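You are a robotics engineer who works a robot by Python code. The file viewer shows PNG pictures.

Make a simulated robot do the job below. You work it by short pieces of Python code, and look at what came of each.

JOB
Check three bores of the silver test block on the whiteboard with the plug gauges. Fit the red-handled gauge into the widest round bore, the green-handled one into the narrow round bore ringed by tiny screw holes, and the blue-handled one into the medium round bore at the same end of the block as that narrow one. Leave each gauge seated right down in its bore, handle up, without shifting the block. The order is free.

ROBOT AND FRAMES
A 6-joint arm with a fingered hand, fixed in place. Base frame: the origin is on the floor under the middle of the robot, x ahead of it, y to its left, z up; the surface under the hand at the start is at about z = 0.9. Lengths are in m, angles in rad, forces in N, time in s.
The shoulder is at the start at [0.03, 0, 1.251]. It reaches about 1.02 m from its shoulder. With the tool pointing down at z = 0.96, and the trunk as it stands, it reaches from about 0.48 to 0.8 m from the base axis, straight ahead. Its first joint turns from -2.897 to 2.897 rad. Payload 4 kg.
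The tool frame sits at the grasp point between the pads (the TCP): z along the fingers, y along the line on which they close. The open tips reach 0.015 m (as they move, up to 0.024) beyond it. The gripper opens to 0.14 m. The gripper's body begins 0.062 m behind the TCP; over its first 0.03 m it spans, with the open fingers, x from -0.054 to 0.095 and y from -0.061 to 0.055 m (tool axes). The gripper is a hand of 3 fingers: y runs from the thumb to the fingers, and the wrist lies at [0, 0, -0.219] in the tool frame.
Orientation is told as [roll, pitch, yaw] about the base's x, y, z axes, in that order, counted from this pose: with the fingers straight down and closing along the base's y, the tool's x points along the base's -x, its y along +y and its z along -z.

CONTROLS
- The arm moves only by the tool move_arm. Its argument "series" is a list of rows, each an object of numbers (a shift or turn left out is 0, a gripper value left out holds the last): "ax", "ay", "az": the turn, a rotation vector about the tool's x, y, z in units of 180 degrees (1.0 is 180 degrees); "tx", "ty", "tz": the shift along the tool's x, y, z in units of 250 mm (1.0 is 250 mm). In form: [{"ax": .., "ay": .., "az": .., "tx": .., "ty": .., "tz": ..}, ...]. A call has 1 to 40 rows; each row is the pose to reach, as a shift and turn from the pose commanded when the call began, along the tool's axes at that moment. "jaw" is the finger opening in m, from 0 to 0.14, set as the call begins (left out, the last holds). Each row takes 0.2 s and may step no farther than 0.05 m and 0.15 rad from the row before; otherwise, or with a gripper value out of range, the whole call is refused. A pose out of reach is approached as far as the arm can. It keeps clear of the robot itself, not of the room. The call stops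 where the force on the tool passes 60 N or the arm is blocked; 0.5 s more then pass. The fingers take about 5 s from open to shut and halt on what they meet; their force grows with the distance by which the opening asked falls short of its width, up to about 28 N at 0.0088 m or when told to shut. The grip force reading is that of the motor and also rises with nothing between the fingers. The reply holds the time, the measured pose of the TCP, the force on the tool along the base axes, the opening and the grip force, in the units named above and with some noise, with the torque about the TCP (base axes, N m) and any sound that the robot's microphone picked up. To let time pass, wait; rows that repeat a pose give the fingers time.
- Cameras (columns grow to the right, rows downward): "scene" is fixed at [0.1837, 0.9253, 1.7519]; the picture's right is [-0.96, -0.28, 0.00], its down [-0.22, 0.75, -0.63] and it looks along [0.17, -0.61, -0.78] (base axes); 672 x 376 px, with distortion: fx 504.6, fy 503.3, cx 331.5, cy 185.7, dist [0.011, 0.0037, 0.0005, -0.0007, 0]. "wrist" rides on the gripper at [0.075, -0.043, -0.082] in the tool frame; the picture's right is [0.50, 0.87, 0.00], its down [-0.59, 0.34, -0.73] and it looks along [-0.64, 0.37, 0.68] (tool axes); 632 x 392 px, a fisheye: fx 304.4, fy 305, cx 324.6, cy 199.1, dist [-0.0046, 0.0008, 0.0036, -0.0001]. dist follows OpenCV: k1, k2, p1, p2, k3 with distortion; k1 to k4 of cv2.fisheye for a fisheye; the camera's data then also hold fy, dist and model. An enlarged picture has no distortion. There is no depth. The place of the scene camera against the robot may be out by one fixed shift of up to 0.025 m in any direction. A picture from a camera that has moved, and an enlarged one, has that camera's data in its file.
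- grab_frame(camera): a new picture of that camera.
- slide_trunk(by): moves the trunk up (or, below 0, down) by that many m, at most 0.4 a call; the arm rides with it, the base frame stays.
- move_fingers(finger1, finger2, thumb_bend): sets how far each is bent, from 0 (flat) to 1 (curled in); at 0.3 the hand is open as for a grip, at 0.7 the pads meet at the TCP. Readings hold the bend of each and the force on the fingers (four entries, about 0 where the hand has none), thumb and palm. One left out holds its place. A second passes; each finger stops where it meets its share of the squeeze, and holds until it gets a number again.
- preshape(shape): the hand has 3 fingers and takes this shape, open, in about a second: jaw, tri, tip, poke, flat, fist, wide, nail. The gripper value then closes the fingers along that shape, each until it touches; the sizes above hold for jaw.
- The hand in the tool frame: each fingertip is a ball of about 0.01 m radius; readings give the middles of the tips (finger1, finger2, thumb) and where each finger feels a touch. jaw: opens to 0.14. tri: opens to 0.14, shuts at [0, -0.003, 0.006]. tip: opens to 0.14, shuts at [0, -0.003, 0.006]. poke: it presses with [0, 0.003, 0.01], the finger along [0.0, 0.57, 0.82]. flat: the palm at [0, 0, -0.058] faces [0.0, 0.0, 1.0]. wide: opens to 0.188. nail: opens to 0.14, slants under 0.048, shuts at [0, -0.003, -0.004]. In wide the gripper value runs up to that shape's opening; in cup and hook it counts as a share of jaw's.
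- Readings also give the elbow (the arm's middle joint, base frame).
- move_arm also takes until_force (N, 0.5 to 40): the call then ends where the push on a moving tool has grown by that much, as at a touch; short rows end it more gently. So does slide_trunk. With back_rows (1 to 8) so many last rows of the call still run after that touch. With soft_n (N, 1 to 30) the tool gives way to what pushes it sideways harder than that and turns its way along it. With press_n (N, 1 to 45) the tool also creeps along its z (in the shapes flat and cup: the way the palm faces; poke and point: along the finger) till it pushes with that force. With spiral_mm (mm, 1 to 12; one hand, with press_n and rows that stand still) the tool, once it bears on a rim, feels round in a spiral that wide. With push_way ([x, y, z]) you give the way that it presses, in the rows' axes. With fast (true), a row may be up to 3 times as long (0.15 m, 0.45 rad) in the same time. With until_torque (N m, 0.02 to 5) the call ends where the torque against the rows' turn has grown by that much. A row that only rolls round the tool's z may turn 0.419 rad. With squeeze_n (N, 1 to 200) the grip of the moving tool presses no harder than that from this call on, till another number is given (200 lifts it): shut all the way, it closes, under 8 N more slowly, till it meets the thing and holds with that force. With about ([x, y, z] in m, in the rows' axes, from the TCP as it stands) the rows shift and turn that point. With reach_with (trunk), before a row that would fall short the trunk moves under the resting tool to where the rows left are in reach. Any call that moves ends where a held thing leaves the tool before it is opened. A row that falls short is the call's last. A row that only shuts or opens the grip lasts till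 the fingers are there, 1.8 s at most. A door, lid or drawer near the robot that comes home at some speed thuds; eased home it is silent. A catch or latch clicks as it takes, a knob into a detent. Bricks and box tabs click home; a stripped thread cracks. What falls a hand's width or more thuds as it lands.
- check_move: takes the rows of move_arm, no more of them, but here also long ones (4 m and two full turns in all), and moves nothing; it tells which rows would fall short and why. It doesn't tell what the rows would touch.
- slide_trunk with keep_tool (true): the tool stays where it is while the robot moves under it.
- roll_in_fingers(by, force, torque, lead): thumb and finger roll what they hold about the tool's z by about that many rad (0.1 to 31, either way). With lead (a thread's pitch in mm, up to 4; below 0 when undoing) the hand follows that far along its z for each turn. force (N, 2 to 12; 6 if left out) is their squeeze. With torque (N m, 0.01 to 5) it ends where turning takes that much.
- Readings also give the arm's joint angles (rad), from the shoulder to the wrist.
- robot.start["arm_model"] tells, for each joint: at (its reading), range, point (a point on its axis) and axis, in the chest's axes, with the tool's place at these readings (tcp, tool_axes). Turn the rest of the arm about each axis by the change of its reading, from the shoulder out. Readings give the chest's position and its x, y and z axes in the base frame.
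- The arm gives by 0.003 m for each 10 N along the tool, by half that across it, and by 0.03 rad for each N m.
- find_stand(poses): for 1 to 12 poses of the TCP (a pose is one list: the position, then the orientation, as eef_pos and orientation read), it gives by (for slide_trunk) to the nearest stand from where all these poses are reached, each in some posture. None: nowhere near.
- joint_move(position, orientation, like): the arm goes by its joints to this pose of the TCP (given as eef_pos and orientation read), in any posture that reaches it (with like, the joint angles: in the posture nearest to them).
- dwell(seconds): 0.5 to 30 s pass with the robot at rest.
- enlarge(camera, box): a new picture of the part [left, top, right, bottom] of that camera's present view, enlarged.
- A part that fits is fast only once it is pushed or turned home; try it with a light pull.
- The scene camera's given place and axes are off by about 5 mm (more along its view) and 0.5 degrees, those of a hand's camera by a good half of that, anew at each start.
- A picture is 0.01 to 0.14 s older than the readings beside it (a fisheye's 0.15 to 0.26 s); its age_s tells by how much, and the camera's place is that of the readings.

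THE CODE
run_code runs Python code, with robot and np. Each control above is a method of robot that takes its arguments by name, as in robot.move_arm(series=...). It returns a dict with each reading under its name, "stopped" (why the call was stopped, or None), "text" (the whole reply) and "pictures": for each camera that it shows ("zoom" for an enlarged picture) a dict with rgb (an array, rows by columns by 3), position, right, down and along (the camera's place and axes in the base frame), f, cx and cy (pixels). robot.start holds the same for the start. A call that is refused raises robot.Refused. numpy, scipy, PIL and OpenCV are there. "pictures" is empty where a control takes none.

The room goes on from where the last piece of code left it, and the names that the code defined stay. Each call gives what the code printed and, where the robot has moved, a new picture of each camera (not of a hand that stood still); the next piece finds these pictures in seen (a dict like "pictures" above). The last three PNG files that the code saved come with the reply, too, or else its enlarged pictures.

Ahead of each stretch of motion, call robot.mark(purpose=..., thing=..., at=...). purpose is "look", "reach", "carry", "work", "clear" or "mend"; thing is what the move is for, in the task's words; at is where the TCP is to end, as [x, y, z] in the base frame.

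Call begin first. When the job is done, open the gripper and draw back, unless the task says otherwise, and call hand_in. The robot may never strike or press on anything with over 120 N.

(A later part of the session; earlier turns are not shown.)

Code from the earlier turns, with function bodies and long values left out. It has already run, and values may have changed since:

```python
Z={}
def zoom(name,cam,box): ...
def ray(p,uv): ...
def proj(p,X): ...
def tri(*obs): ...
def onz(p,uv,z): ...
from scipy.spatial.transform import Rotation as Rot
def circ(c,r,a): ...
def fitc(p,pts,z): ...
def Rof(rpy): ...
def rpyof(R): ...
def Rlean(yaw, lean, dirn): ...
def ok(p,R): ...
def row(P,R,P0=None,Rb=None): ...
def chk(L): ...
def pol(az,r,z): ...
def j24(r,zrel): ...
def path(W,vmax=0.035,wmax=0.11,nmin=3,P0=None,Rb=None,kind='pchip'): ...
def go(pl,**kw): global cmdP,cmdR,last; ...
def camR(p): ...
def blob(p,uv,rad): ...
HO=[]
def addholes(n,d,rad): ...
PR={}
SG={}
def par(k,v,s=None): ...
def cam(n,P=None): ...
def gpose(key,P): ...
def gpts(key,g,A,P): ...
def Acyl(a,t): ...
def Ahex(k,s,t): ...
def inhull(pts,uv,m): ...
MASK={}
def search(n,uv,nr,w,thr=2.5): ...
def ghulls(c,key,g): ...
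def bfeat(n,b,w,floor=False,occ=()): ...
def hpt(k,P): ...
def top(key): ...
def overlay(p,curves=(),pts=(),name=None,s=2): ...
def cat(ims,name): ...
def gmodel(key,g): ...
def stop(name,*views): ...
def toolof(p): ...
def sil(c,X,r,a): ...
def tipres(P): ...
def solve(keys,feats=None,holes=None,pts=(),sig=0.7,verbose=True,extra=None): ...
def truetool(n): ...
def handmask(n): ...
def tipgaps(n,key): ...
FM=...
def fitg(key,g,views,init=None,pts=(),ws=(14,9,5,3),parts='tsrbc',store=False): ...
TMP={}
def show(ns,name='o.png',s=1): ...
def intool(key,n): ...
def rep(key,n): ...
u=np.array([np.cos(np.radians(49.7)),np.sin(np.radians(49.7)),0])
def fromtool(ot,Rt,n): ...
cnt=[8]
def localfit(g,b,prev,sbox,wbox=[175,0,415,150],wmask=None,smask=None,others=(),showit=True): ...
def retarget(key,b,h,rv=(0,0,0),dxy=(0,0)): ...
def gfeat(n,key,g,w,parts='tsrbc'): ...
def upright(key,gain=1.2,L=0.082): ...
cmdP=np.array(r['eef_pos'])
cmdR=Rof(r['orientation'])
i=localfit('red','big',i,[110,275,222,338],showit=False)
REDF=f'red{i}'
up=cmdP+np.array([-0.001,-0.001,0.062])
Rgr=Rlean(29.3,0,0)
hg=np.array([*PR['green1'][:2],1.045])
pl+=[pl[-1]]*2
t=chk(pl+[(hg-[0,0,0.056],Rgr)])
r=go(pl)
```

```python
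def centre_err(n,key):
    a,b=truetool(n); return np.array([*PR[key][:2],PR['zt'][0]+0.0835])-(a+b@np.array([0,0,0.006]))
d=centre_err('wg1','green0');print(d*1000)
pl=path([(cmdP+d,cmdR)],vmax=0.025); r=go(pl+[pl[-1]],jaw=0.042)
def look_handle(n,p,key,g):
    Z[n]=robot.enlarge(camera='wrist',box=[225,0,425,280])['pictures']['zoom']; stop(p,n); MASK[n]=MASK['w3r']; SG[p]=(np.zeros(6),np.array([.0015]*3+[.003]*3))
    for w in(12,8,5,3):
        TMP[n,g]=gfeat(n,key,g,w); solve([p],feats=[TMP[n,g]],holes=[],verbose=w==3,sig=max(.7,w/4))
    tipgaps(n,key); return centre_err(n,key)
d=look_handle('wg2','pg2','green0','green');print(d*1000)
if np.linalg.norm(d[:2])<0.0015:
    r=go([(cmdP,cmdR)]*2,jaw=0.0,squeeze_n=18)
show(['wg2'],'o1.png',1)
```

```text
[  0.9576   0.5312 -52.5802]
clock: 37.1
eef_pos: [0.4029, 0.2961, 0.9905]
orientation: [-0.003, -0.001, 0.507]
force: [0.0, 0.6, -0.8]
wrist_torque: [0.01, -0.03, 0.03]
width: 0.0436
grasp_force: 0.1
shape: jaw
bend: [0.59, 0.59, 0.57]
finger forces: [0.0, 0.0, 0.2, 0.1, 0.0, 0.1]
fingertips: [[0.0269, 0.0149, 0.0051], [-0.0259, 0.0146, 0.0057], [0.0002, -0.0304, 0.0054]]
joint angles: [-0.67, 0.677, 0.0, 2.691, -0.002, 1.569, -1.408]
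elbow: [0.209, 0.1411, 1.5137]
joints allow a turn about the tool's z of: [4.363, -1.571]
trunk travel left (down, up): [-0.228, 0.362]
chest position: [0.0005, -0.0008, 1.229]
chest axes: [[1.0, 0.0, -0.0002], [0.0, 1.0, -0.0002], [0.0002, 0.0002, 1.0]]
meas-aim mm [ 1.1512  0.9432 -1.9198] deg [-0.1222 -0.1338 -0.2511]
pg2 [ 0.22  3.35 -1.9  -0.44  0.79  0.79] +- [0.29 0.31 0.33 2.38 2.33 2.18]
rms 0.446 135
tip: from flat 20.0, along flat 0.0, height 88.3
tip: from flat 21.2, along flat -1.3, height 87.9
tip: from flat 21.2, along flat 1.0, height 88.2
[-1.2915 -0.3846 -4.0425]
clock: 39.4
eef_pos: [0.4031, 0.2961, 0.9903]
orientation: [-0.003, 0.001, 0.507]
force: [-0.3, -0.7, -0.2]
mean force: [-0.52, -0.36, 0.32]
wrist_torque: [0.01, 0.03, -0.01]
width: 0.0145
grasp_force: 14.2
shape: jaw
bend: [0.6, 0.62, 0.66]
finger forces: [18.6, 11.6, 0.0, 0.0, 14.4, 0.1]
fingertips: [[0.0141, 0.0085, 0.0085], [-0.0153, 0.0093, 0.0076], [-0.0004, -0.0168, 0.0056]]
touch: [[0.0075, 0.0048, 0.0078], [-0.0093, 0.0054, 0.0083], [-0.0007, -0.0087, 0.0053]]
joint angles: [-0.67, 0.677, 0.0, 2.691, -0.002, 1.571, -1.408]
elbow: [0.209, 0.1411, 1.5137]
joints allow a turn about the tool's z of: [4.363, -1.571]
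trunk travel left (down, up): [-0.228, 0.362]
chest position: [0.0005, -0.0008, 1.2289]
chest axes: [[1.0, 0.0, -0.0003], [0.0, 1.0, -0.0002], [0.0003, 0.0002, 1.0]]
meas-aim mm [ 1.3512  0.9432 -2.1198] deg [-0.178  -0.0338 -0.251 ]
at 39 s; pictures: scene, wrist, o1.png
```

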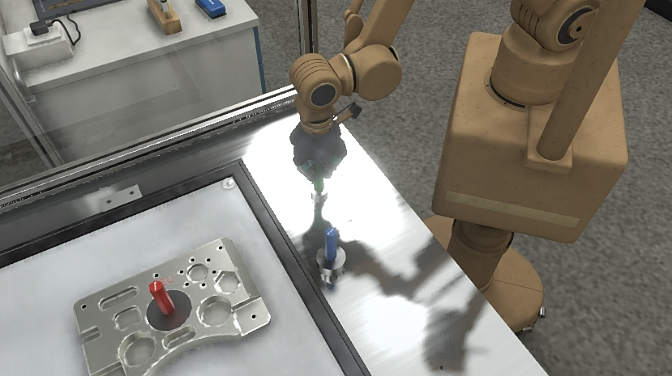

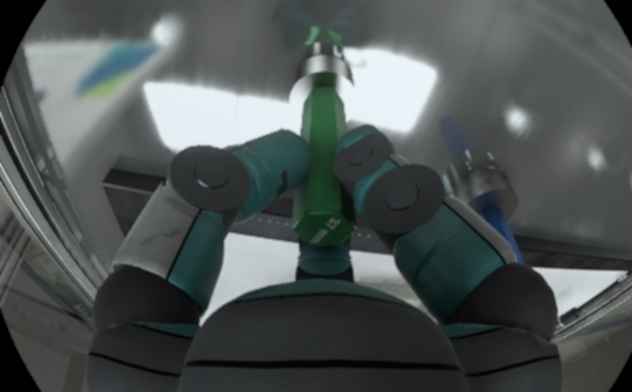

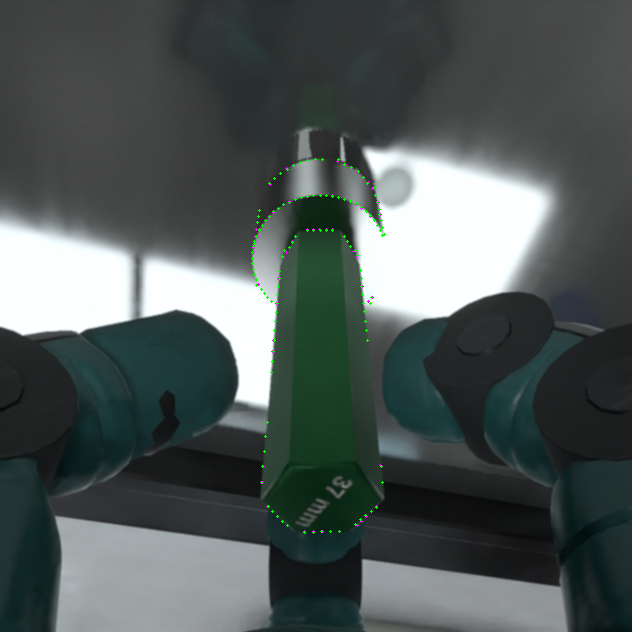

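```python
Rh=Rlean(8,0,0); Ph=np.array([*PR['b_small'][:2],1.047])+[0.001,-0.001,0]
pl=path([(cmdP+[0.001,0.002,0.035],cmdR),([0.44,0.36,1.062],Rlean(24,0,0)),([0.525,0.506,1.06],Rlean(11,0,0)),(Ph,Rh)],vmax=0.028)
pl+=[pl[-1]]*3
t=chk(pl+[(Ph-[0,0,0.025],Rh)]);print(len(pl),t); assert t.startswith('every')
robot.mark(purpose='carry',thing='green-handled gauge',at=[float(Ph[0]),float(Ph[1]),1.026])
r=go(pl)
zoom('w20r','wrist',[225,0,425,280]); zoom('w20z','wrist',[235,0,415,150]); stop('p20','w20r','w20z'); MASK['w20r']=FM
SBG=[140,238,252,301]; zoom('s20r','scene',SBG)
```

```text
18 every row is in reach
clock: 43.5
eef_pos: [0.553, 0.5537, 1.045]
orientation: [0.003, -0.002, 0.14]
force: [0.1, 0.3, -3.5]
mean force: [-0.02, -0.07, -2.93]
wrist_torque: [0.02, 0.0, -0.02]
width: 0.0144
grasp_force: 18.1
shape: jaw
bend: [0.6, 0.66, 0.66]
finger forces: [23.4, 15.6, 0.0, 0.1, 19.3, 0.1]
fingertips: [[0.0141, 0.0085, 0.0085], [-0.0153, 0.0093, 0.0076], [-0.0004, -0.0168, 0.0056]]
touch: [[0.0082, 0.0056, 0.0082], [-0.0095, 0.0054, 0.0085], [-0.0004, -0.0087, 0.0051]]
joint angles: [-0.813, 1.194, 0.0, 1.868, 0.002, 1.567, -0.899]
elbow: [0.2651, 0.2453, 1.3609]
joints allow a turn about the tool's z of: [3.84, -2.094]
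trunk travel left (down, up): [-0.228, 0.362]
chest position: [0.0007, -0.0005, 1.229]
chest axes: [[1.0, 0.0, -0.0005], [0.0, 1.0, -0.0005], [0.0005, 0.0005, 1.0]]
meas-aim mm [-0.8355  0.6146 -2.    ] deg [ 0.1862 -0.0895  0.0216]
w20r 1.91 times; it has an f, cx and cy of its own (632, 632, 3) {'f': 582.4, 'cx': 314.8, 'cy': 467.4}
w20z 2.88 times; it has an f, cx and cy of its own (632, 632, 3) {'f': 877.6, 'cx': 314.2, 'cy': 736.1}
s20r 5.98 times; it has an f, cx and cy of its own (378, 672, 3) {'f': 3018.2, 'cx': 1144.6, 'cy': -312.8}
at 43 s; pictures: scene, wrist, 257_zoom.png, 258_zoom.png, 259_zoom.png
```

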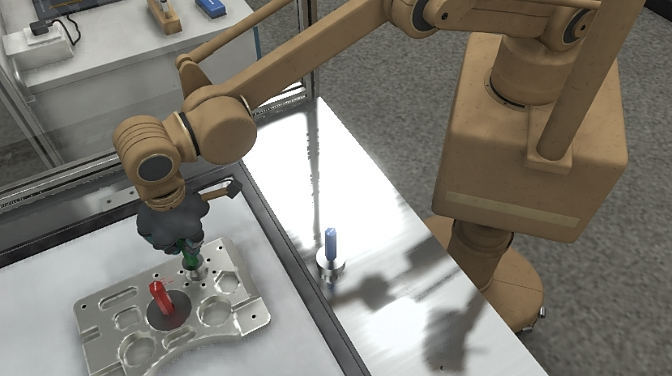

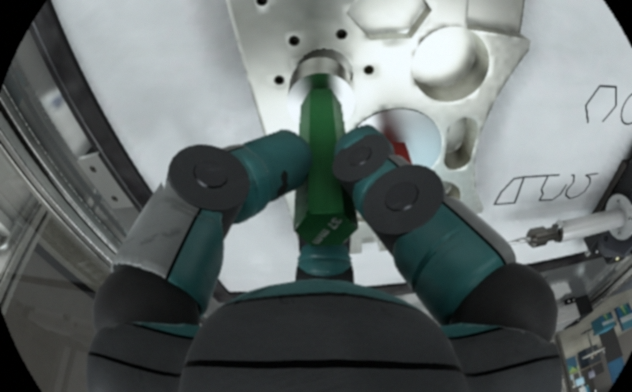

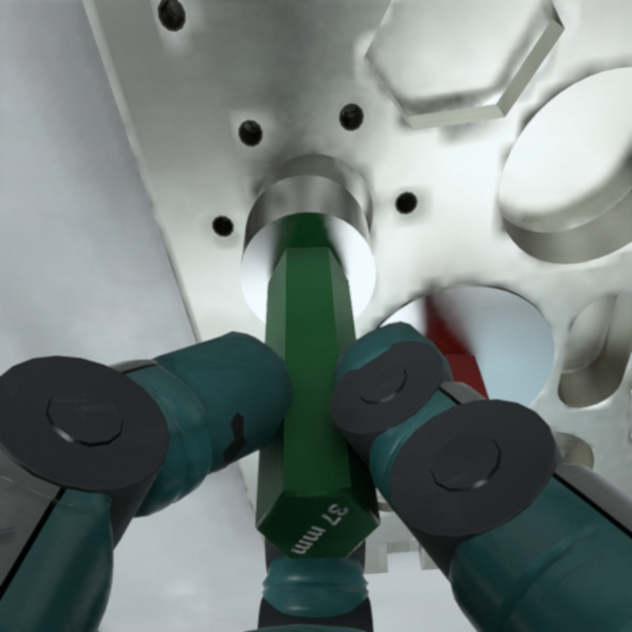

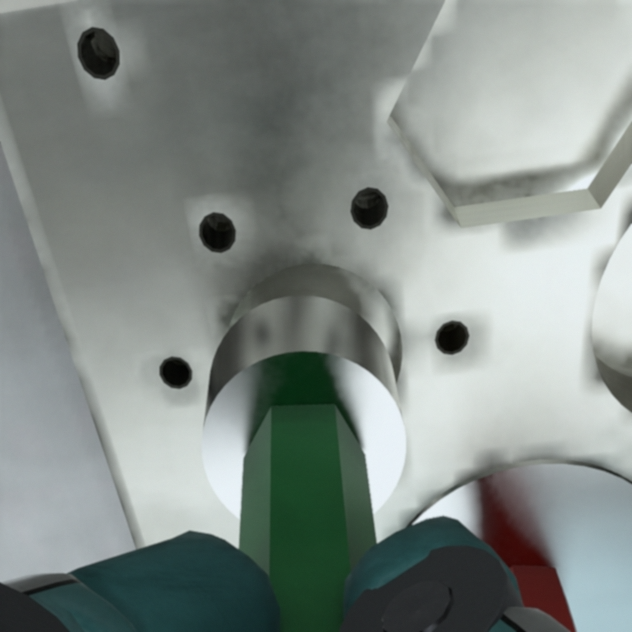

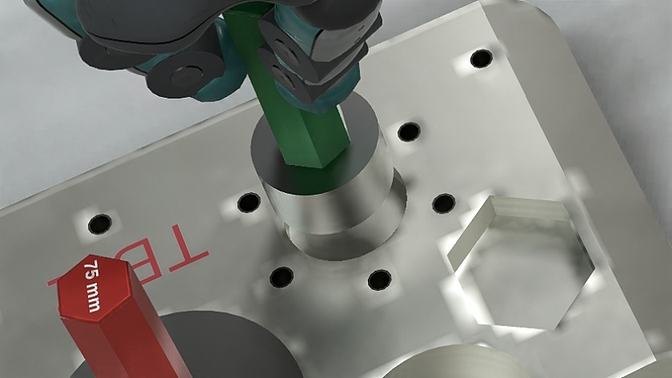

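```python
addholes('w20z',dict(h2=(217,232),h1=(369,208),h3=(176,372),h6=(452,337)),27); addholes('w20z',dict(hc=(98,53)),35)
addholes('s20r',dict(hc=(482,58),h2=(408,131),h1=(443,203),h6=(379,279),h5=(281,277),ht=(99,223)),17)
for n,k,uv in HO:
    if n=='s20r': print(k,(uv-proj(cam(n),hpt(k,PR))[0]).round(2))
MASK['w20z']=[[(0,570),(70,570),(190,528),(250,555),(283,610),(283,632),(0,632)],[(340,632),(345,580),(400,530),(440,513),(490,535),(580,632)]]
MASK['s20r']=[[(70,45),(80,0),(220,0),(228,40),(248,75),(210,104),(150,92)],[(258,50),(275,0),(385,0),(362,85),(315,115),(275,92)],[(100,0),(300,0),(270,18),(160,50)]]
SG['p20']=(np.zeros(6),np.array([.001]*3+[.003]*3))
hs=[h for h in HO if h[0]=='w20z']
solve(['p20'],feats=[],holes=hs)
a,b=truetool('w20r')
par('green20',[a[0]+0.001,a[1]-0.002,a[2]-0.0895,-0.02,0,0.512-np.radians(21.3)])
fitg('green20','green',['w20r']); rep('green20','w20r')
fitg('green20s','green',['s20r'],PR['green20']); rep('green20s','w20r')
for w in(5,3):
    F={(n,'green'):gfeat(n,'green20','green',w) for n in('w20r','w20z','s20r')}
    F['w20z','small']=bfeat('w20z','small',w,occ=[('green20','green')]); F['w20r','med']=bfeat('w20r','med',w)
    solve(['green20','p20'],feats=list(F.values()),holes=hs,verbose=w==3)
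TMP.update(F); rep('green20','w20r'); print('offset',(PR['green20'][:2]-PR['b_small'][:2])*1000,'height',(PR['green20'][2]-PR['zb'])*1000)
print('ring centre - bore',(np.mean([PR[f'h{k}'] for k in range(1,7)],0)-PR['b_small'][:2])*1000)
show(['w20z','s20r'],'o1.png',1.4); cnt[0]=20;i=20
```

```text
hc [-0.05 -0.15]
h2 [-0.03 -0.03]
h1 [-0.    0.08]
h6 [-0.22  0.36]
h5 [-0.24  0.29]
ht [-0.27  0.22]
p20 [-0.4  -0.84  0.08  1.59 -0.95 -0.07] +- [0.47 0.44 0.25 2.4  2.04 1.6 ]
rms 0.411 16
green20 [555.31 552.82 955.66 -14.42 -21.14 154.73] +- [ 0.09  0.08  0.28  2.49  3.2  29.91]
rms 0.364 132
green20 bottom [555.3117 552.8151 955.6565] axis lean x,y deg [-1.2111  0.826 ] | in tool [-2.5912 -1.7536 88.9831] [1.0288 1.168 ] rel lean 1.56
green20s [554.88 553.07 956.64 -14.23 -23.05 145.36] +- [ 0.96  0.98  2.14  5.64  5.57 37.28]
rms 0.326 109
green20s bottom [554.8751 553.0662 956.6424] axis lean x,y deg [-1.3204  0.815 ] | in tool [-2.1946 -1.4411 87.9977] [1.1386 1.1723] rel lean 1.63
green20 [555.21 552.81 955.95 -12.88 -22.26 156.68] +- [ 0.06  0.05  0.13  1.93  2.   17.67]
p20 [-0.44 -0.93 -0.09  0.73 -0.64  0.07] +- [0.37 0.29 0.17 1.57 1.63 1.06]
rms 0.364 459
green20 bottom [555.2115 552.8052 955.9478] axis lean x,y deg [-1.275   0.7379] | in tool [-2.5326 -1.74   88.8168] [1.0704 1.1298] rel lean 1.56
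offset [ 2.376  -1.2801] height [13.0693]
ring centre - bore [-0.0011 -0.9249]
at 43 s; pictures: o1.png
```

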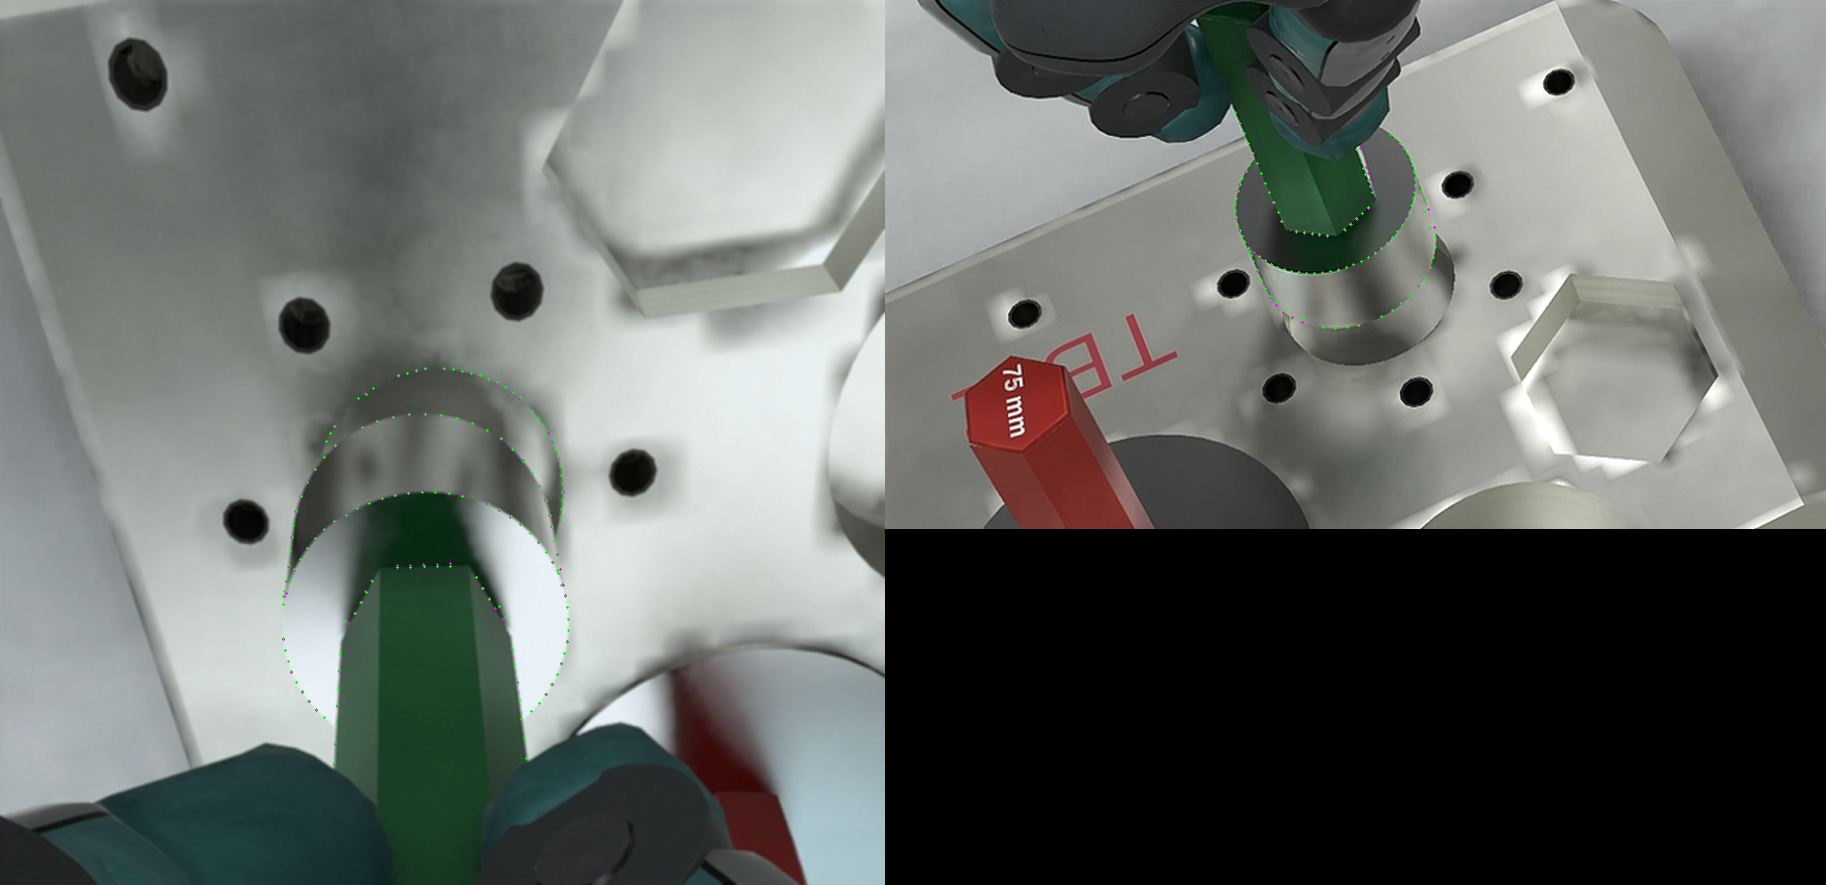

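```python
def localfit(g,b,prev,sbox,wbox,others=(),showit=True,bores=('med','small','far')):
    cnt[0]+=1;i=cnt[0]; wr,wz,sr,p,key=f'w{i}r',f'w{i}z',f's{i}r',f'p{i}',f'{g}{i}'
    for n,c_,bx in((wr,'wrist',[225,0,425,280]),(wz,'wrist',wbox),(sr,'scene',sbox)):
        Z[n]=robot.enlarge(camera=c_,box=bx)['pictures']['zoom']
    stop(p,wr,wz); SG[p]=(np.zeros(6),np.array([.001]*3+[.003]*3)); PR[p]=PR[f'p{prev}'].copy()
    MASK[wr]=MASK[f'w{prev}r'];MASK[wz]=MASK[f'w{prev}z']
    a0=truetool(f'w{prev}r')[0];a1=truetool(wr)[0]; d=proj(cam(sr),a1)[0]-proj(cam(f's{prev}r'),a0)[0]
    MASK[sr]=[np.array(m)+d for m in MASK[f's{prev}r']]
    hs=[]
    for n,k,uv in HO:
        if n==f'w{prev}z':
            q=proj(cam(wz),hpt(k,PR))[0]; rad=np.linalg.norm(proj(cam(wz),circ(hpt(k,PR),0.0035,np.arange(8)*np.pi/4))-q,axis=1).max()*1.35
            if rad<q[0]<632-rad and rad<q[1]<632-rad: hs.append((wz,k,blob(Z[wz],q,rad)))
    HO.extend(hs); off=[]
    for n,k,uv in list(HO):
        if n==f's{prev}r':
            q=proj(cam(sr),hpt(k,PR))[0]; q2=blob(Z[sr],q,17); off.append(q2-q)
            if np.linalg.norm(q2-q)<0.6: HO.append((sr,k,q2))
    print('block holes off px',np.mean(off,0).round(2))
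    solve([p],feats=[],holes=hs,verbose=False)
    par(key,fromtool(*intool(f'{g}{prev}',f'w{prev}r'),wr))
    for w in(10,6): solve([key],feats=[gfeat(wr,key,g,w)],holes=[],verbose=False,sig=w/4)
    for w in(5,3):
        F={(n,g):gfeat(n,key,g,w) for n in(wr,wz,sr)}
        for bb in bores: F[wz,bb]=bfeat(wz,bb,w,occ=[(key,g)]+list(others))
        solve([key,p],feats=list(F.values()),holes=hs,verbose=w==3)
    TMP.update(F); rep(key,wr)
    print('OFFSET',(PR[key][:2]-PR['b_'+b][:2])*1000,'height',(PR[key][2]-PR['zb'])*1000)
    a,bb=truetool(wr); print('true tool - cmd',(a-cmdP)*1000,np.degrees(Rot.from_matrix(bb@cmdR.T).as_rotvec()))
    show([wz,sr],'o1.png',1.4 if showit else 0.8)
    return i
WBG=[235,0,415,150]
k=f'green{i}'; P,R=retarget(k,'small',0.0035,[-PR[k][3],-PR[k][4],0]); print((P-cmdP)*1000)
pl=path([(P,R)],vmax=0.008); r=go(pl+[pl[-1]]*3)
i=localfit('green','small',i,SBG,WBG)
```

```text
[-0.3493  0.1072 -9.5652]
clock: 45.2
eef_pos: [0.5541, 0.553, 1.0359]
orientation: [0.015, 0.015, 0.141]
force: [0.1, -0.3, -3.0]
mean force: [-0.09, 0.09, -2.76]
wrist_torque: [-0.03, 0.01, -0.01]
width: 0.0144
grasp_force: 17.8
shape: jaw
bend: [0.6, 0.66, 0.66]
finger forces: [23.2, 15.6, 0.0, 0.1, 19.2, 0.0]
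fingertips: [[0.0141, 0.0085, 0.0085], [-0.0153, 0.0093, 0.0076], [-0.0004, -0.0168, 0.0056]]
touch: [[0.0079, 0.005, 0.0073], [-0.0092, 0.005, 0.0091], [-0.0001, -0.009, 0.0052]]
joint angles: [-0.806, 1.213, 0.0, 1.876, 0.021, 1.573, -0.904]
elbow: [0.268, 0.2435, 1.3557]
joints allow a turn about the tool's z of: [3.84, -2.094]
trunk travel left (down, up): [-0.228, 0.362]
chest position: [0.0007, -0.0005, 1.229]
chest axes: [[1.0, 0.0, -0.0005], [0.0, 1.0, -0.0005], [0.0005, 0.0005, 1.0]]
meas-aim mm [ 0.6138 -0.1926 -1.5348] deg [-0.0064 -0.3045  0.0704]
block holes off px [-0.13  0.13]
green21 [554.42 553.23 946.37  -5.04  -4.04 145.86] +- [ 0.05  0.04  0.12  2.05  2.08 17.64]
p21 [ 0.48 -0.89  0.46  1.08  1.15 -0.08] +- [0.37 0.31 0.17 1.8  1.7  1.27]
rms 0.371 424
green21 bottom [554.4177 553.2302 946.3664] axis lean x,y deg [-0.2317  0.2888] | in tool [-2.5941 -1.762  88.9146] [1.0958 1.1627] rel lean 1.6
OFFSET [ 1.5822 -0.8551] height [3.488]
true tool - cmd [-0.3062  0.3189 -2.1076] [-0.0279 -0.2597  0.0093]
at 45 s; pictures: scene, wrist, o1.png
```

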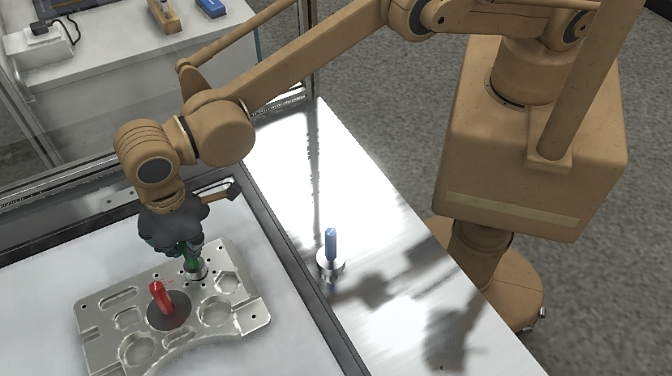

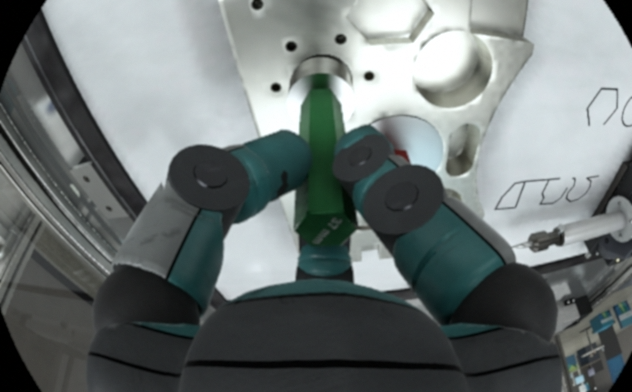

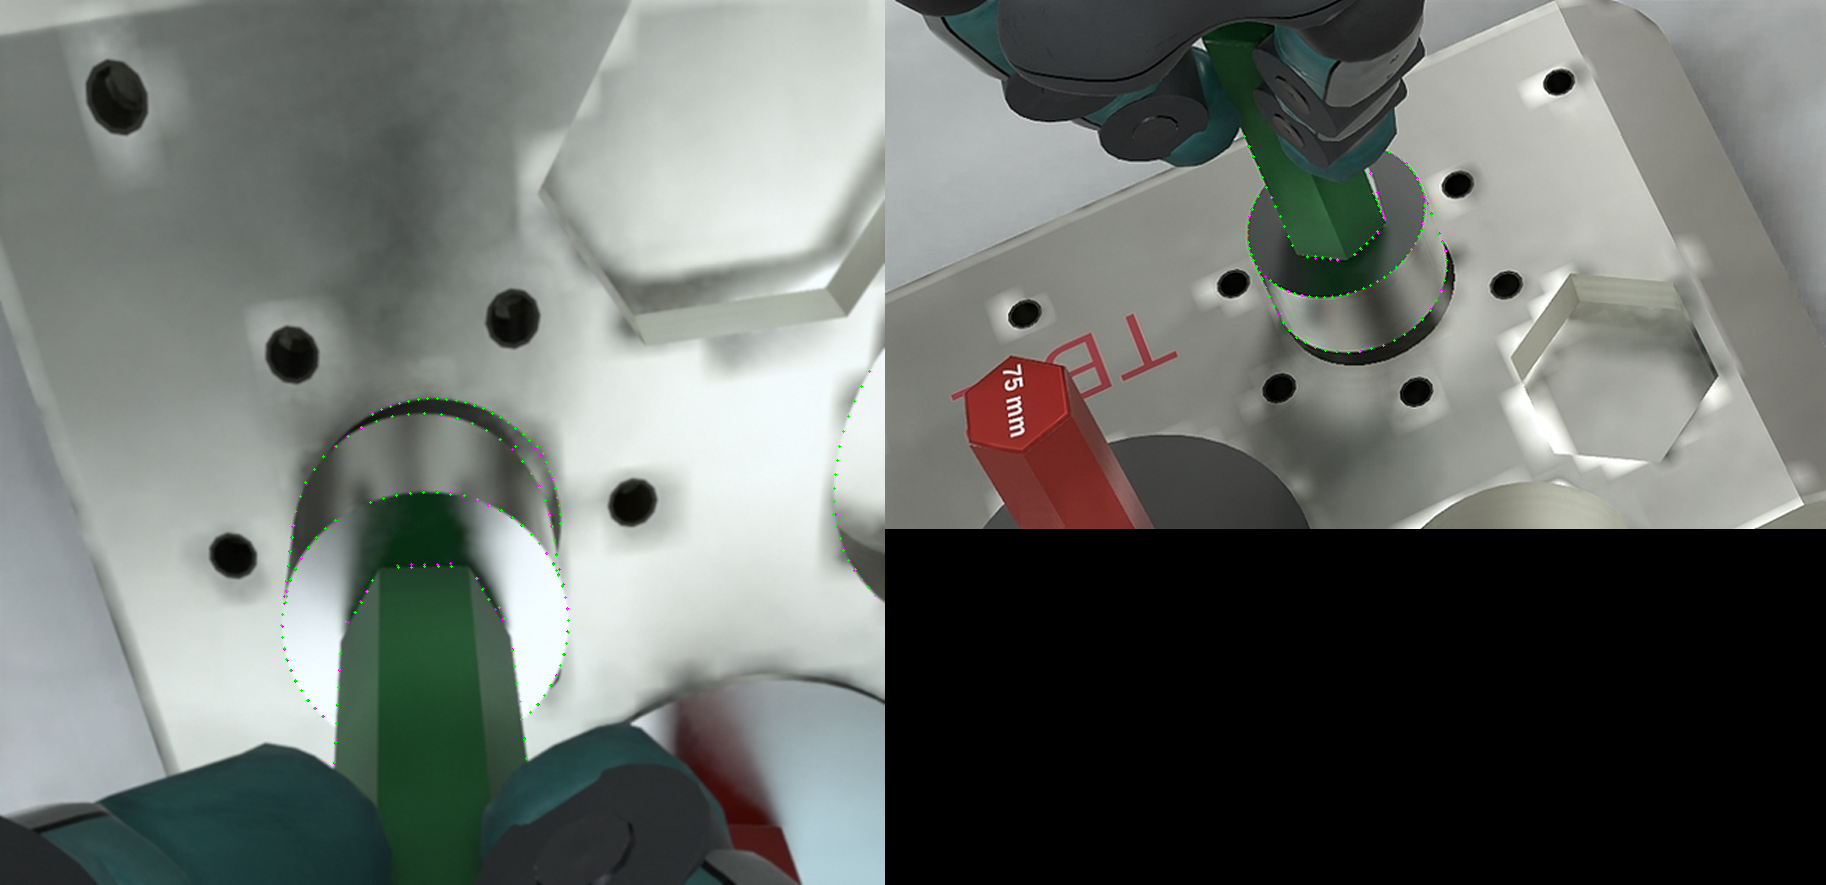

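```python
k=f'green{i}'; P,R=retarget(k,'small',0.0016,[-PR[k][3]*0.9,-PR[k][4]*0.9,0]); print((P-cmdP)*1000)
robot.mark(purpose='work',thing='green-handled gauge into the narrow round bore',at=[float(P[0]),float(P[1]),1.026])
r=go([(P+[0,0,0.0008],R)]+[(P,R)]*4)
i=localfit('green','small',i,SBG,WBG,showit=False,bores=('med',))
```

```text
[-1.2507  0.4419 -1.8863]
clock: 46.7
eef_pos: [0.5522, 0.5536, 1.0338]
orientation: [0.021, 0.022, 0.141]
force: [0.3, -0.8, -3.2]
mean force: [0.1, -0.26, -2.54]
wrist_torque: [0.0, 0.0, 0.01]
width: 0.0145
grasp_force: 18.0
shape: jaw
bend: [0.6, 0.66, 0.66]
finger forces: [22.8, 15.5, 0.0, 0.0, 19.1, 0.1]
fingertips: [[0.0141, 0.0085, 0.0085], [-0.0153, 0.0093, 0.0076], [-0.0004, -0.0168, 0.0056]]
touch: [[0.008, 0.0043, 0.0076], [-0.0092, 0.0043, 0.0076], [0.0012, -0.0091, 0.0053]]
joint angles: [-0.805, 1.216, 0.0, 1.878, 0.033, 1.576, -0.906]
elbow: [0.2665, 0.2447, 1.352]
joints allow a turn about the tool's z of: [3.84, -2.094]
trunk travel left (down, up): [-0.228, 0.362]
chest position: [0.0007, -0.0005, 1.229]
chest axes: [[1.0, 0.0, -0.0004], [0.0, 1.0, -0.0005], [0.0004, 0.0005, 1.0]]
meas-aim mm [-0.0354 -0.0346 -1.7485] deg [ 0.0179 -0.0679  0.0631]
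block holes off px [-0.12  0.14]
green22 [552.24 554.08 945.03  -0.14   5.4  143.72] +- [ 0.06  0.05  0.12  2.08  2.12 16.59]
p22 [ 0.86 -0.55  0.78 -0.08  1.66 -0.31] +- [0.38 0.31 0.17 1.81 1.73 1.25]
rms 0.438 400
green22 bottom [552.2371 554.0801 945.0292] axis lean x,y deg [0.3094 0.0079] | in tool [-2.6248 -1.8312 88.8628] [1.17   1.2054] rel lean 1.68
OFFSET [-0.5984 -0.0053] height [2.1508]
true tool - cmd [-0.3141  0.3061 -1.5995] [0.0251 0.1523 0.0054]
at 47 s; pictures: scene, wrist, o1.png
```

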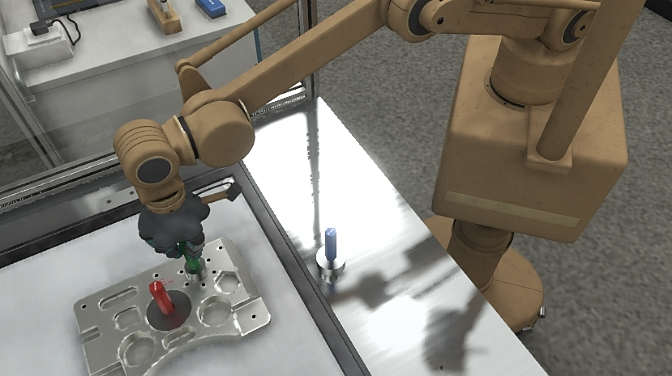

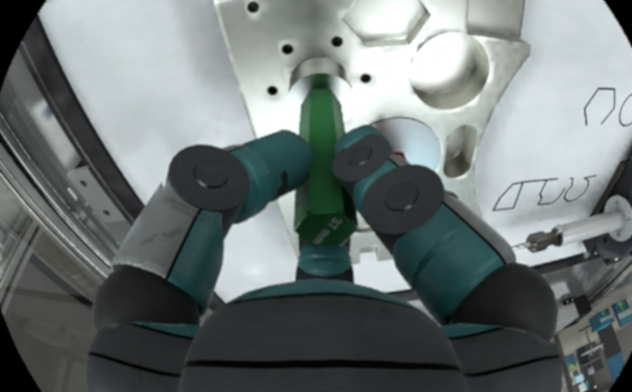

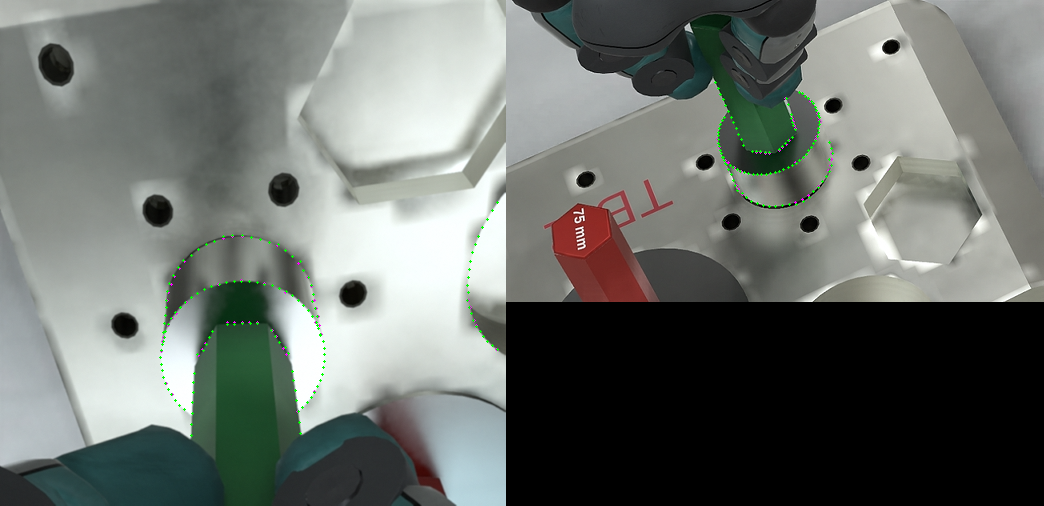

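```python
pl=[(cmdP+[0.00025,0.00005,-z],cmdR) for z in(0.0007,0.0015,0.0023,0.0032,0.0044,0.0058,0.0072,0.0086,0.0098,0.011,0.011,0.011)]
r=go(pl,until_force=12)
i=localfit('green','small',i,SBG,WBG,bores=('med',))
```

```text
clock: 49.6
eef_pos: [0.5523, 0.5539, 1.025]
orientation: [0.022, 0.023, 0.141]
force: [1.8, 0.7, 2.8]
mean force: [1.48, 0.3, 3.43]
wrist_torque: [0.0, -0.06, 0.02]
width: 0.0144
grasp_force: 18.0
shape: jaw
bend: [0.6, 0.63, 0.66]
finger forces: [23.5, 18.9, 0.1, 0.0, 20.5, 0.0]
fingertips: [[0.0141, 0.0085, 0.0085], [-0.0153, 0.0093, 0.0076], [-0.0004, -0.0168, 0.0056]]
touch: [[0.0076, 0.0048, 0.0083], [-0.0089, 0.0057, 0.008], [0.0004, -0.0088, 0.005]]
joint angles: [-0.805, 1.23, 0.0, 1.892, 0.031, 1.574, -0.906]
elbow: [0.2681, 0.2444, 1.3526]
joints allow a turn about the tool's z of: [3.84, -2.094]
trunk travel left (down, up): [-0.228, 0.362]
chest position: [0.0005, -0.0009, 1.229]
chest axes: [[1.0, 0.0, -0.0002], [0.0, 1.0, -0.0001], [0.0002, 0.0001, 1.0]]
meas-aim mm [-0.1854  0.2154  0.4515] deg [ 0.0666 -0.0032  0.0618]
block holes off px [-0.11  0.11]
green23 [552.8  554.14 936.06   1.09  -1.39 143.22] +- [ 0.07  0.06  0.12  2.37  2.49 17.07]
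p23 [ 0.4  -0.17 -0.83  0.22  0.27 -0.57] +- [0.38 0.33 0.17 2.01 1.79 1.32]
rms 0.378 313
green23 bottom [552.7982 554.1428 936.0583] axis lean x,y deg [-0.0798 -0.0627] | in tool [-2.9969 -1.9128 88.6417] [1.5303 1.1951] rel lean 1.94
OFFSET [-0.0373  0.0574] height [-6.8202]
true tool - cmd [-0.4412  0.3356  0.2194] [0.0354 0.1185 0.0161]
at 50 s; pictures: scene, wrist, o1.png
```

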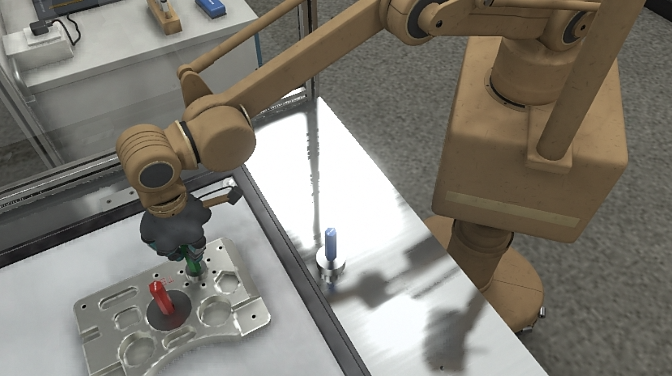

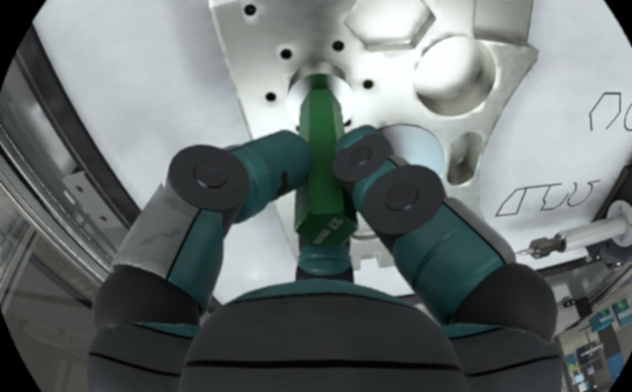

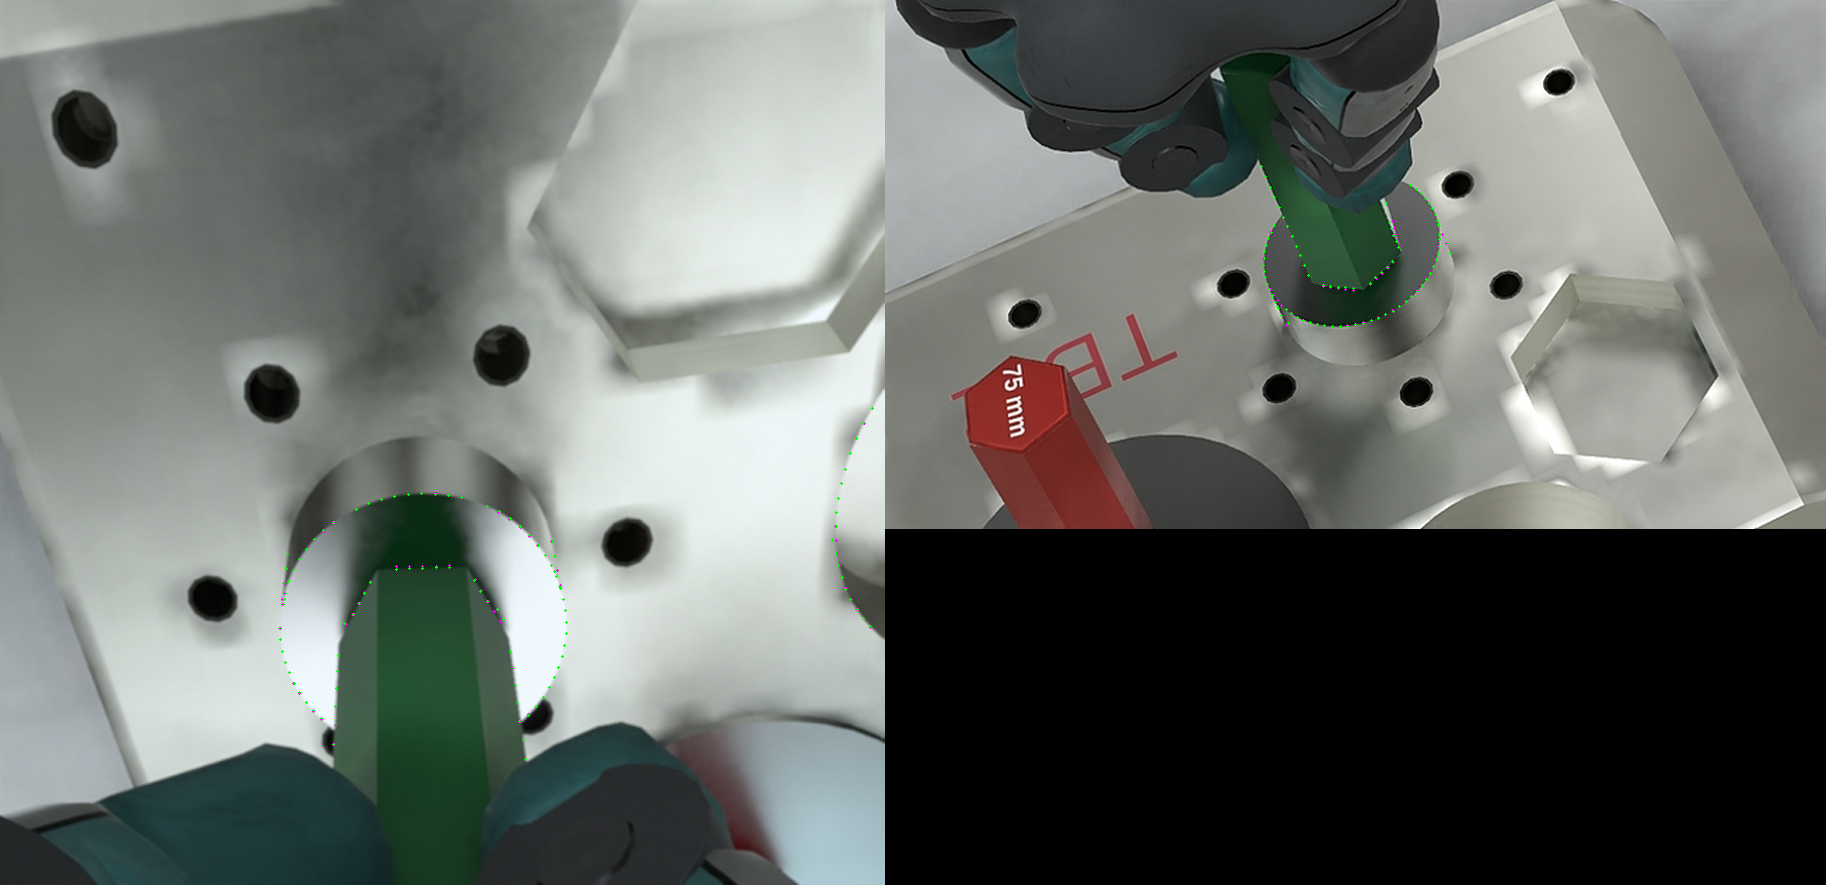

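```python
GREENF=f'green{i}'
zoom('sb3','scene',[276,221,388,284]); par('blue3',PR['blue1']); fitg('blue3','blue',['sb3'],ws=(6,3))
assert np.linalg.norm(PR['blue3'][:2]-PR['blue1'][:2])<0.001
Rbl=Rlean(7.3,0,0); hb=np.array([*PR['blue1'][:2],1.047])
pl=path([(cmdP+[0,0,0.045],cmdR),(cmdP+[-0.025,-0.012,0.066],Rlean(8,0,0)),([0.38,0.468,1.068],Rbl),(hb,Rbl)])
pl+=[pl[-1]]*2
t=chk(pl+[(hb-[0,0,0.056],Rbl)]);print(len(pl),t); assert t.startswith('every')
for P,R in pl[:5]: print(P)
robot.mark(purpose='clear',thing='green-handled gauge',at=[float(x) for x in cmdP+[0,0,0.06]])
r=go([(cmdP,cmdR)],jaw=0.05)
assert r['width']>0.04
robot.mark(purpose='reach',thing='blue-handled gauge',at=[float(hb[0]),float(hb[1]),0.99])
r=go(pl)
zoom('wb1','wrist',[255,0,395,165]); stop('pb1','wb1'); SG['pb1']=(np.zeros(6),np.array([.0015]*3+[.003]*3))
for w in(14,8,5,3):
    TMP['wb1','blue']=gfeat('wb1','blue1','blue',w); solve(['pb1'],feats=[TMP['wb1','blue']],holes=[],verbose=w==3,sig=max(.7,w/4))
tipgaps('wb1','blue1'); show(['wb1'],'o1.png',1)
```

```text
sb3 5.98 times; it has an f, cx and cy of its own (378, 672, 3) {'f': 3018.2, 'cx': 332.8, 'cy': -211.6}
blue3 [333.7  446.15 132.98] +- [ 0.04  0.07 27.26]
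rms 0.304 159
13 every row is in reach
[0.5525 0.5537 1.0358]
[0.5525 0.5537 1.0583]
[0.5396 0.5475 1.086 ]
[0.51   0.5331 1.09  ]
[0.4799 0.518  1.0873]
clock: 52.1
eef_pos: [0.5526, 0.5542, 1.0254]
orientation: [0.022, 0.023, 0.142]
force: [-0.2, 0.0, 0.0]
mean force: [-0.11, -0.16, -0.02]
wrist_torque: [0.01, 0.02, -0.02]
width: 0.0505
grasp_force: 0.1
shape: jaw
bend: [0.55, 0.56, 0.56]
finger forces: [0.0, 0.1, 0.1, 0.0, 0.0, 0.0]
fingertips: [[0.0312, 0.0184, 0.0054], [-0.031, 0.018, 0.0052], [-0.0004, -0.0358, 0.0054]]
joint angles: [-0.805, 1.232, 0.0, 1.888, 0.033, 1.576, -0.906]
elbow: [0.2683, 0.2457, 1.3506]
joints allow a turn about the tool's z of: [3.84, -2.094]
trunk travel left (down, up): [-0.228, 0.362]
chest position: [0.0005, -0.0007, 1.229]
chest axes: [[1.0, 0.0, -0.0003], [0.0, 1.0, -0.0003], [0.0003, 0.0003, 1.0]]
meas-aim mm [0.1146 0.5154 0.8515] deg [ 0.0666 -0.0031  0.1191]
clock: 54.9
eef_pos: [0.3333, 0.4457, 1.0453]
orientation: [0.0, -0.001, 0.126]
force: [0.2, 0.1, 0.0]
mean force: [-0.2, -0.51, -0.42]
wrist_torque: [0.0, 0.03, -0.02]
width: 0.0494
grasp_force: 0.0
shape: jaw
bend: [0.56, 0.56, 0.56]
finger forces: [0.0, 0.0, 0.1, 0.0, 0.1, 0.1]
fingertips: [[0.0308, 0.0181, 0.0057], [-0.031, 0.018, 0.0052], [-0.0004, -0.0358, 0.0054]]
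joint angles: [-0.974, 0.648, 0.0, 2.429, 0.0, 1.569, -0.723]
elbow: [0.155, 0.1809, 1.5188]
joints allow a turn about the tool's z of: [3.665, -2.269]
trunk travel left (down, up): [-0.228, 0.362]
chest position: [0.0005, -0.0008, 1.229]
chest axes: [[1.0, 0.0, -0.0002], [0.0, 1.0, -0.0002], [0.0002, 0.0002, 1.0]]
meas-aim mm [-0.3809 -0.4699 -1.7   ] deg [ 0.0072 -0.0568 -0.0807]
wb1 3.09 times; it has an f, cx and cy of its own (632, 632, 3) {'f': 941.2, 'cx': 314.4, 'cy': 737.4}
pb1 [ 0.11 -0.07  0.37 -0.31 -0.68 -0.56] +- [0.28 0.22 0.29 1.44 2.23 2.06]
rms 0.366 157
tip: from flat 26.2, along flat -1.2, height 139.2
tip: from flat 27.2, along flat 0.7, height 139.8
tip: from flat 25.4, along flat 1.0, height 139.5
at 55 s; pictures: scene, wrist, o1.png
```

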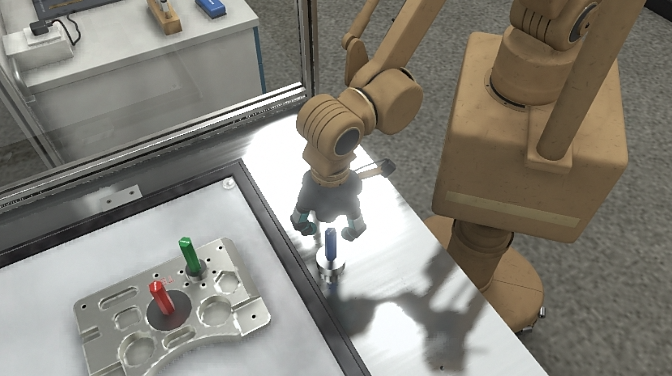

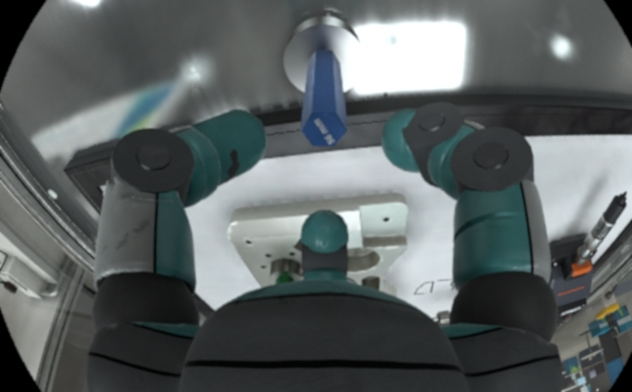

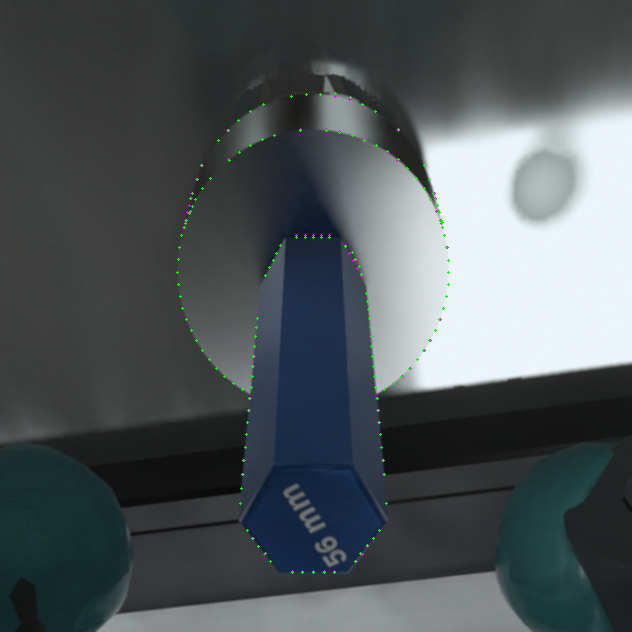

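```python
d=centre_err('wb1','blue1');print(d*1000)
d=d-0.0005*np.array([np.cos(0.974),np.sin(0.974),0])+[0,0,0.002]
pl=path([(cmdP+d,cmdR)],vmax=0.025); r=go(pl+[pl[-1]],jaw=0.042)
d=look_handle('wb2','pb2','blue1','blue');print(d*1000)
if np.linalg.norm(d[:2])<0.002:
    r=go([(cmdP,cmdR)]*2,jaw=0.0,squeeze_n=20)
show(['wb2'],'o1.png',1)
```

```text
[ -0.3953  -0.9403 -55.4132]
clock: 56.3
eef_pos: [0.3326, 0.4456, 0.9935]
orientation: [0.0, -0.001, 0.126]
force: [0.3, -0.3, -0.4]
wrist_torque: [0.01, 0.01, -0.03]
width: 0.0418
grasp_force: 0.0
shape: jaw
bend: [0.59, 0.58, 0.58]
finger forces: [0.0, 0.1, 0.0, 0.0, 0.0, 0.0]
fingertips: [[0.0267, 0.015, 0.0051], [-0.0267, 0.0159, 0.0056], [-0.0002, -0.0317, 0.005]]
joint angles: [-0.972, 0.763, 0.0, 2.555, 0.0, 1.569, -0.724]
elbow: [0.1717, 0.2078, 1.4931]
joints allow a turn about the tool's z of: [3.665, -2.269]
trunk travel left (down, up): [-0.228, 0.362]
chest position: [0.0003, -0.0008, 1.229]
chest axes: [[1.0, 0.0, -0.0001], [0.0, 1.0, -0.0002], [0.0001, 0.0002, 1.0]]
meas-aim mm [-0.4046  0.7839 -0.0868] deg [ 0.0072 -0.0568 -0.0807]
pb2 [-0.56 -0.55  0.25  0.55 -0.66 -0.49] +- [0.28 0.3  0.26 2.13 2.28 2.13]
rms 0.374 145
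tip: from flat 21.1, along flat 1.9, height 86.6
tip: from flat 20.4, along flat -0.3, height 86.2
tip: from flat 23.5, along flat -0.4, height 86.7
[ 0.5109  1.3731 -2.2622]
clock: 58.3
eef_pos: [0.3337, 0.4446, 0.991]
orientation: [0.001, -0.001, 0.126]
force: [0.9, 0.5, 0.5]
mean force: [0.36, 0.24, 0.28]
wrist_torque: [0.11, -0.06, 0.0]
width: 0.0142
grasp_force: 14.3
shape: jaw
bend: [0.61, 0.6, 0.66]
finger forces: [13.0, 18.5, 0.0, 0.0, 12.5, 0.0]
fingertips: [[0.015, 0.0085, 0.0093], [-0.0146, 0.0089, 0.0084], [0.0009, -0.0164, 0.0049]]
touch: [[0.0093, 0.0052, 0.0088], [-0.0094, 0.0046, 0.0084], [-0.0004, -0.009, 0.0052]]
joint angles: [-0.972, 0.764, 0.0, 2.555, 0.0, 1.567, -0.724]
elbow: [0.1717, 0.2078, 1.4931]
joints allow a turn about the tool's z of: [3.665, -2.269]
trunk travel left (down, up): [-0.228, 0.362]
chest position: [0.0006, -0.0006, 1.229]
chest axes: [[1.0, 0.0, -0.0003], [0.0, 1.0, -0.0004], [0.0003, 0.0004, 1.0]]
meas-aim mm [ 0.6954 -0.2161 -2.5868] deg [ 0.0641 -0.0496 -0.0807]
at 58 s; pictures: scene, wrist, o1.png
```

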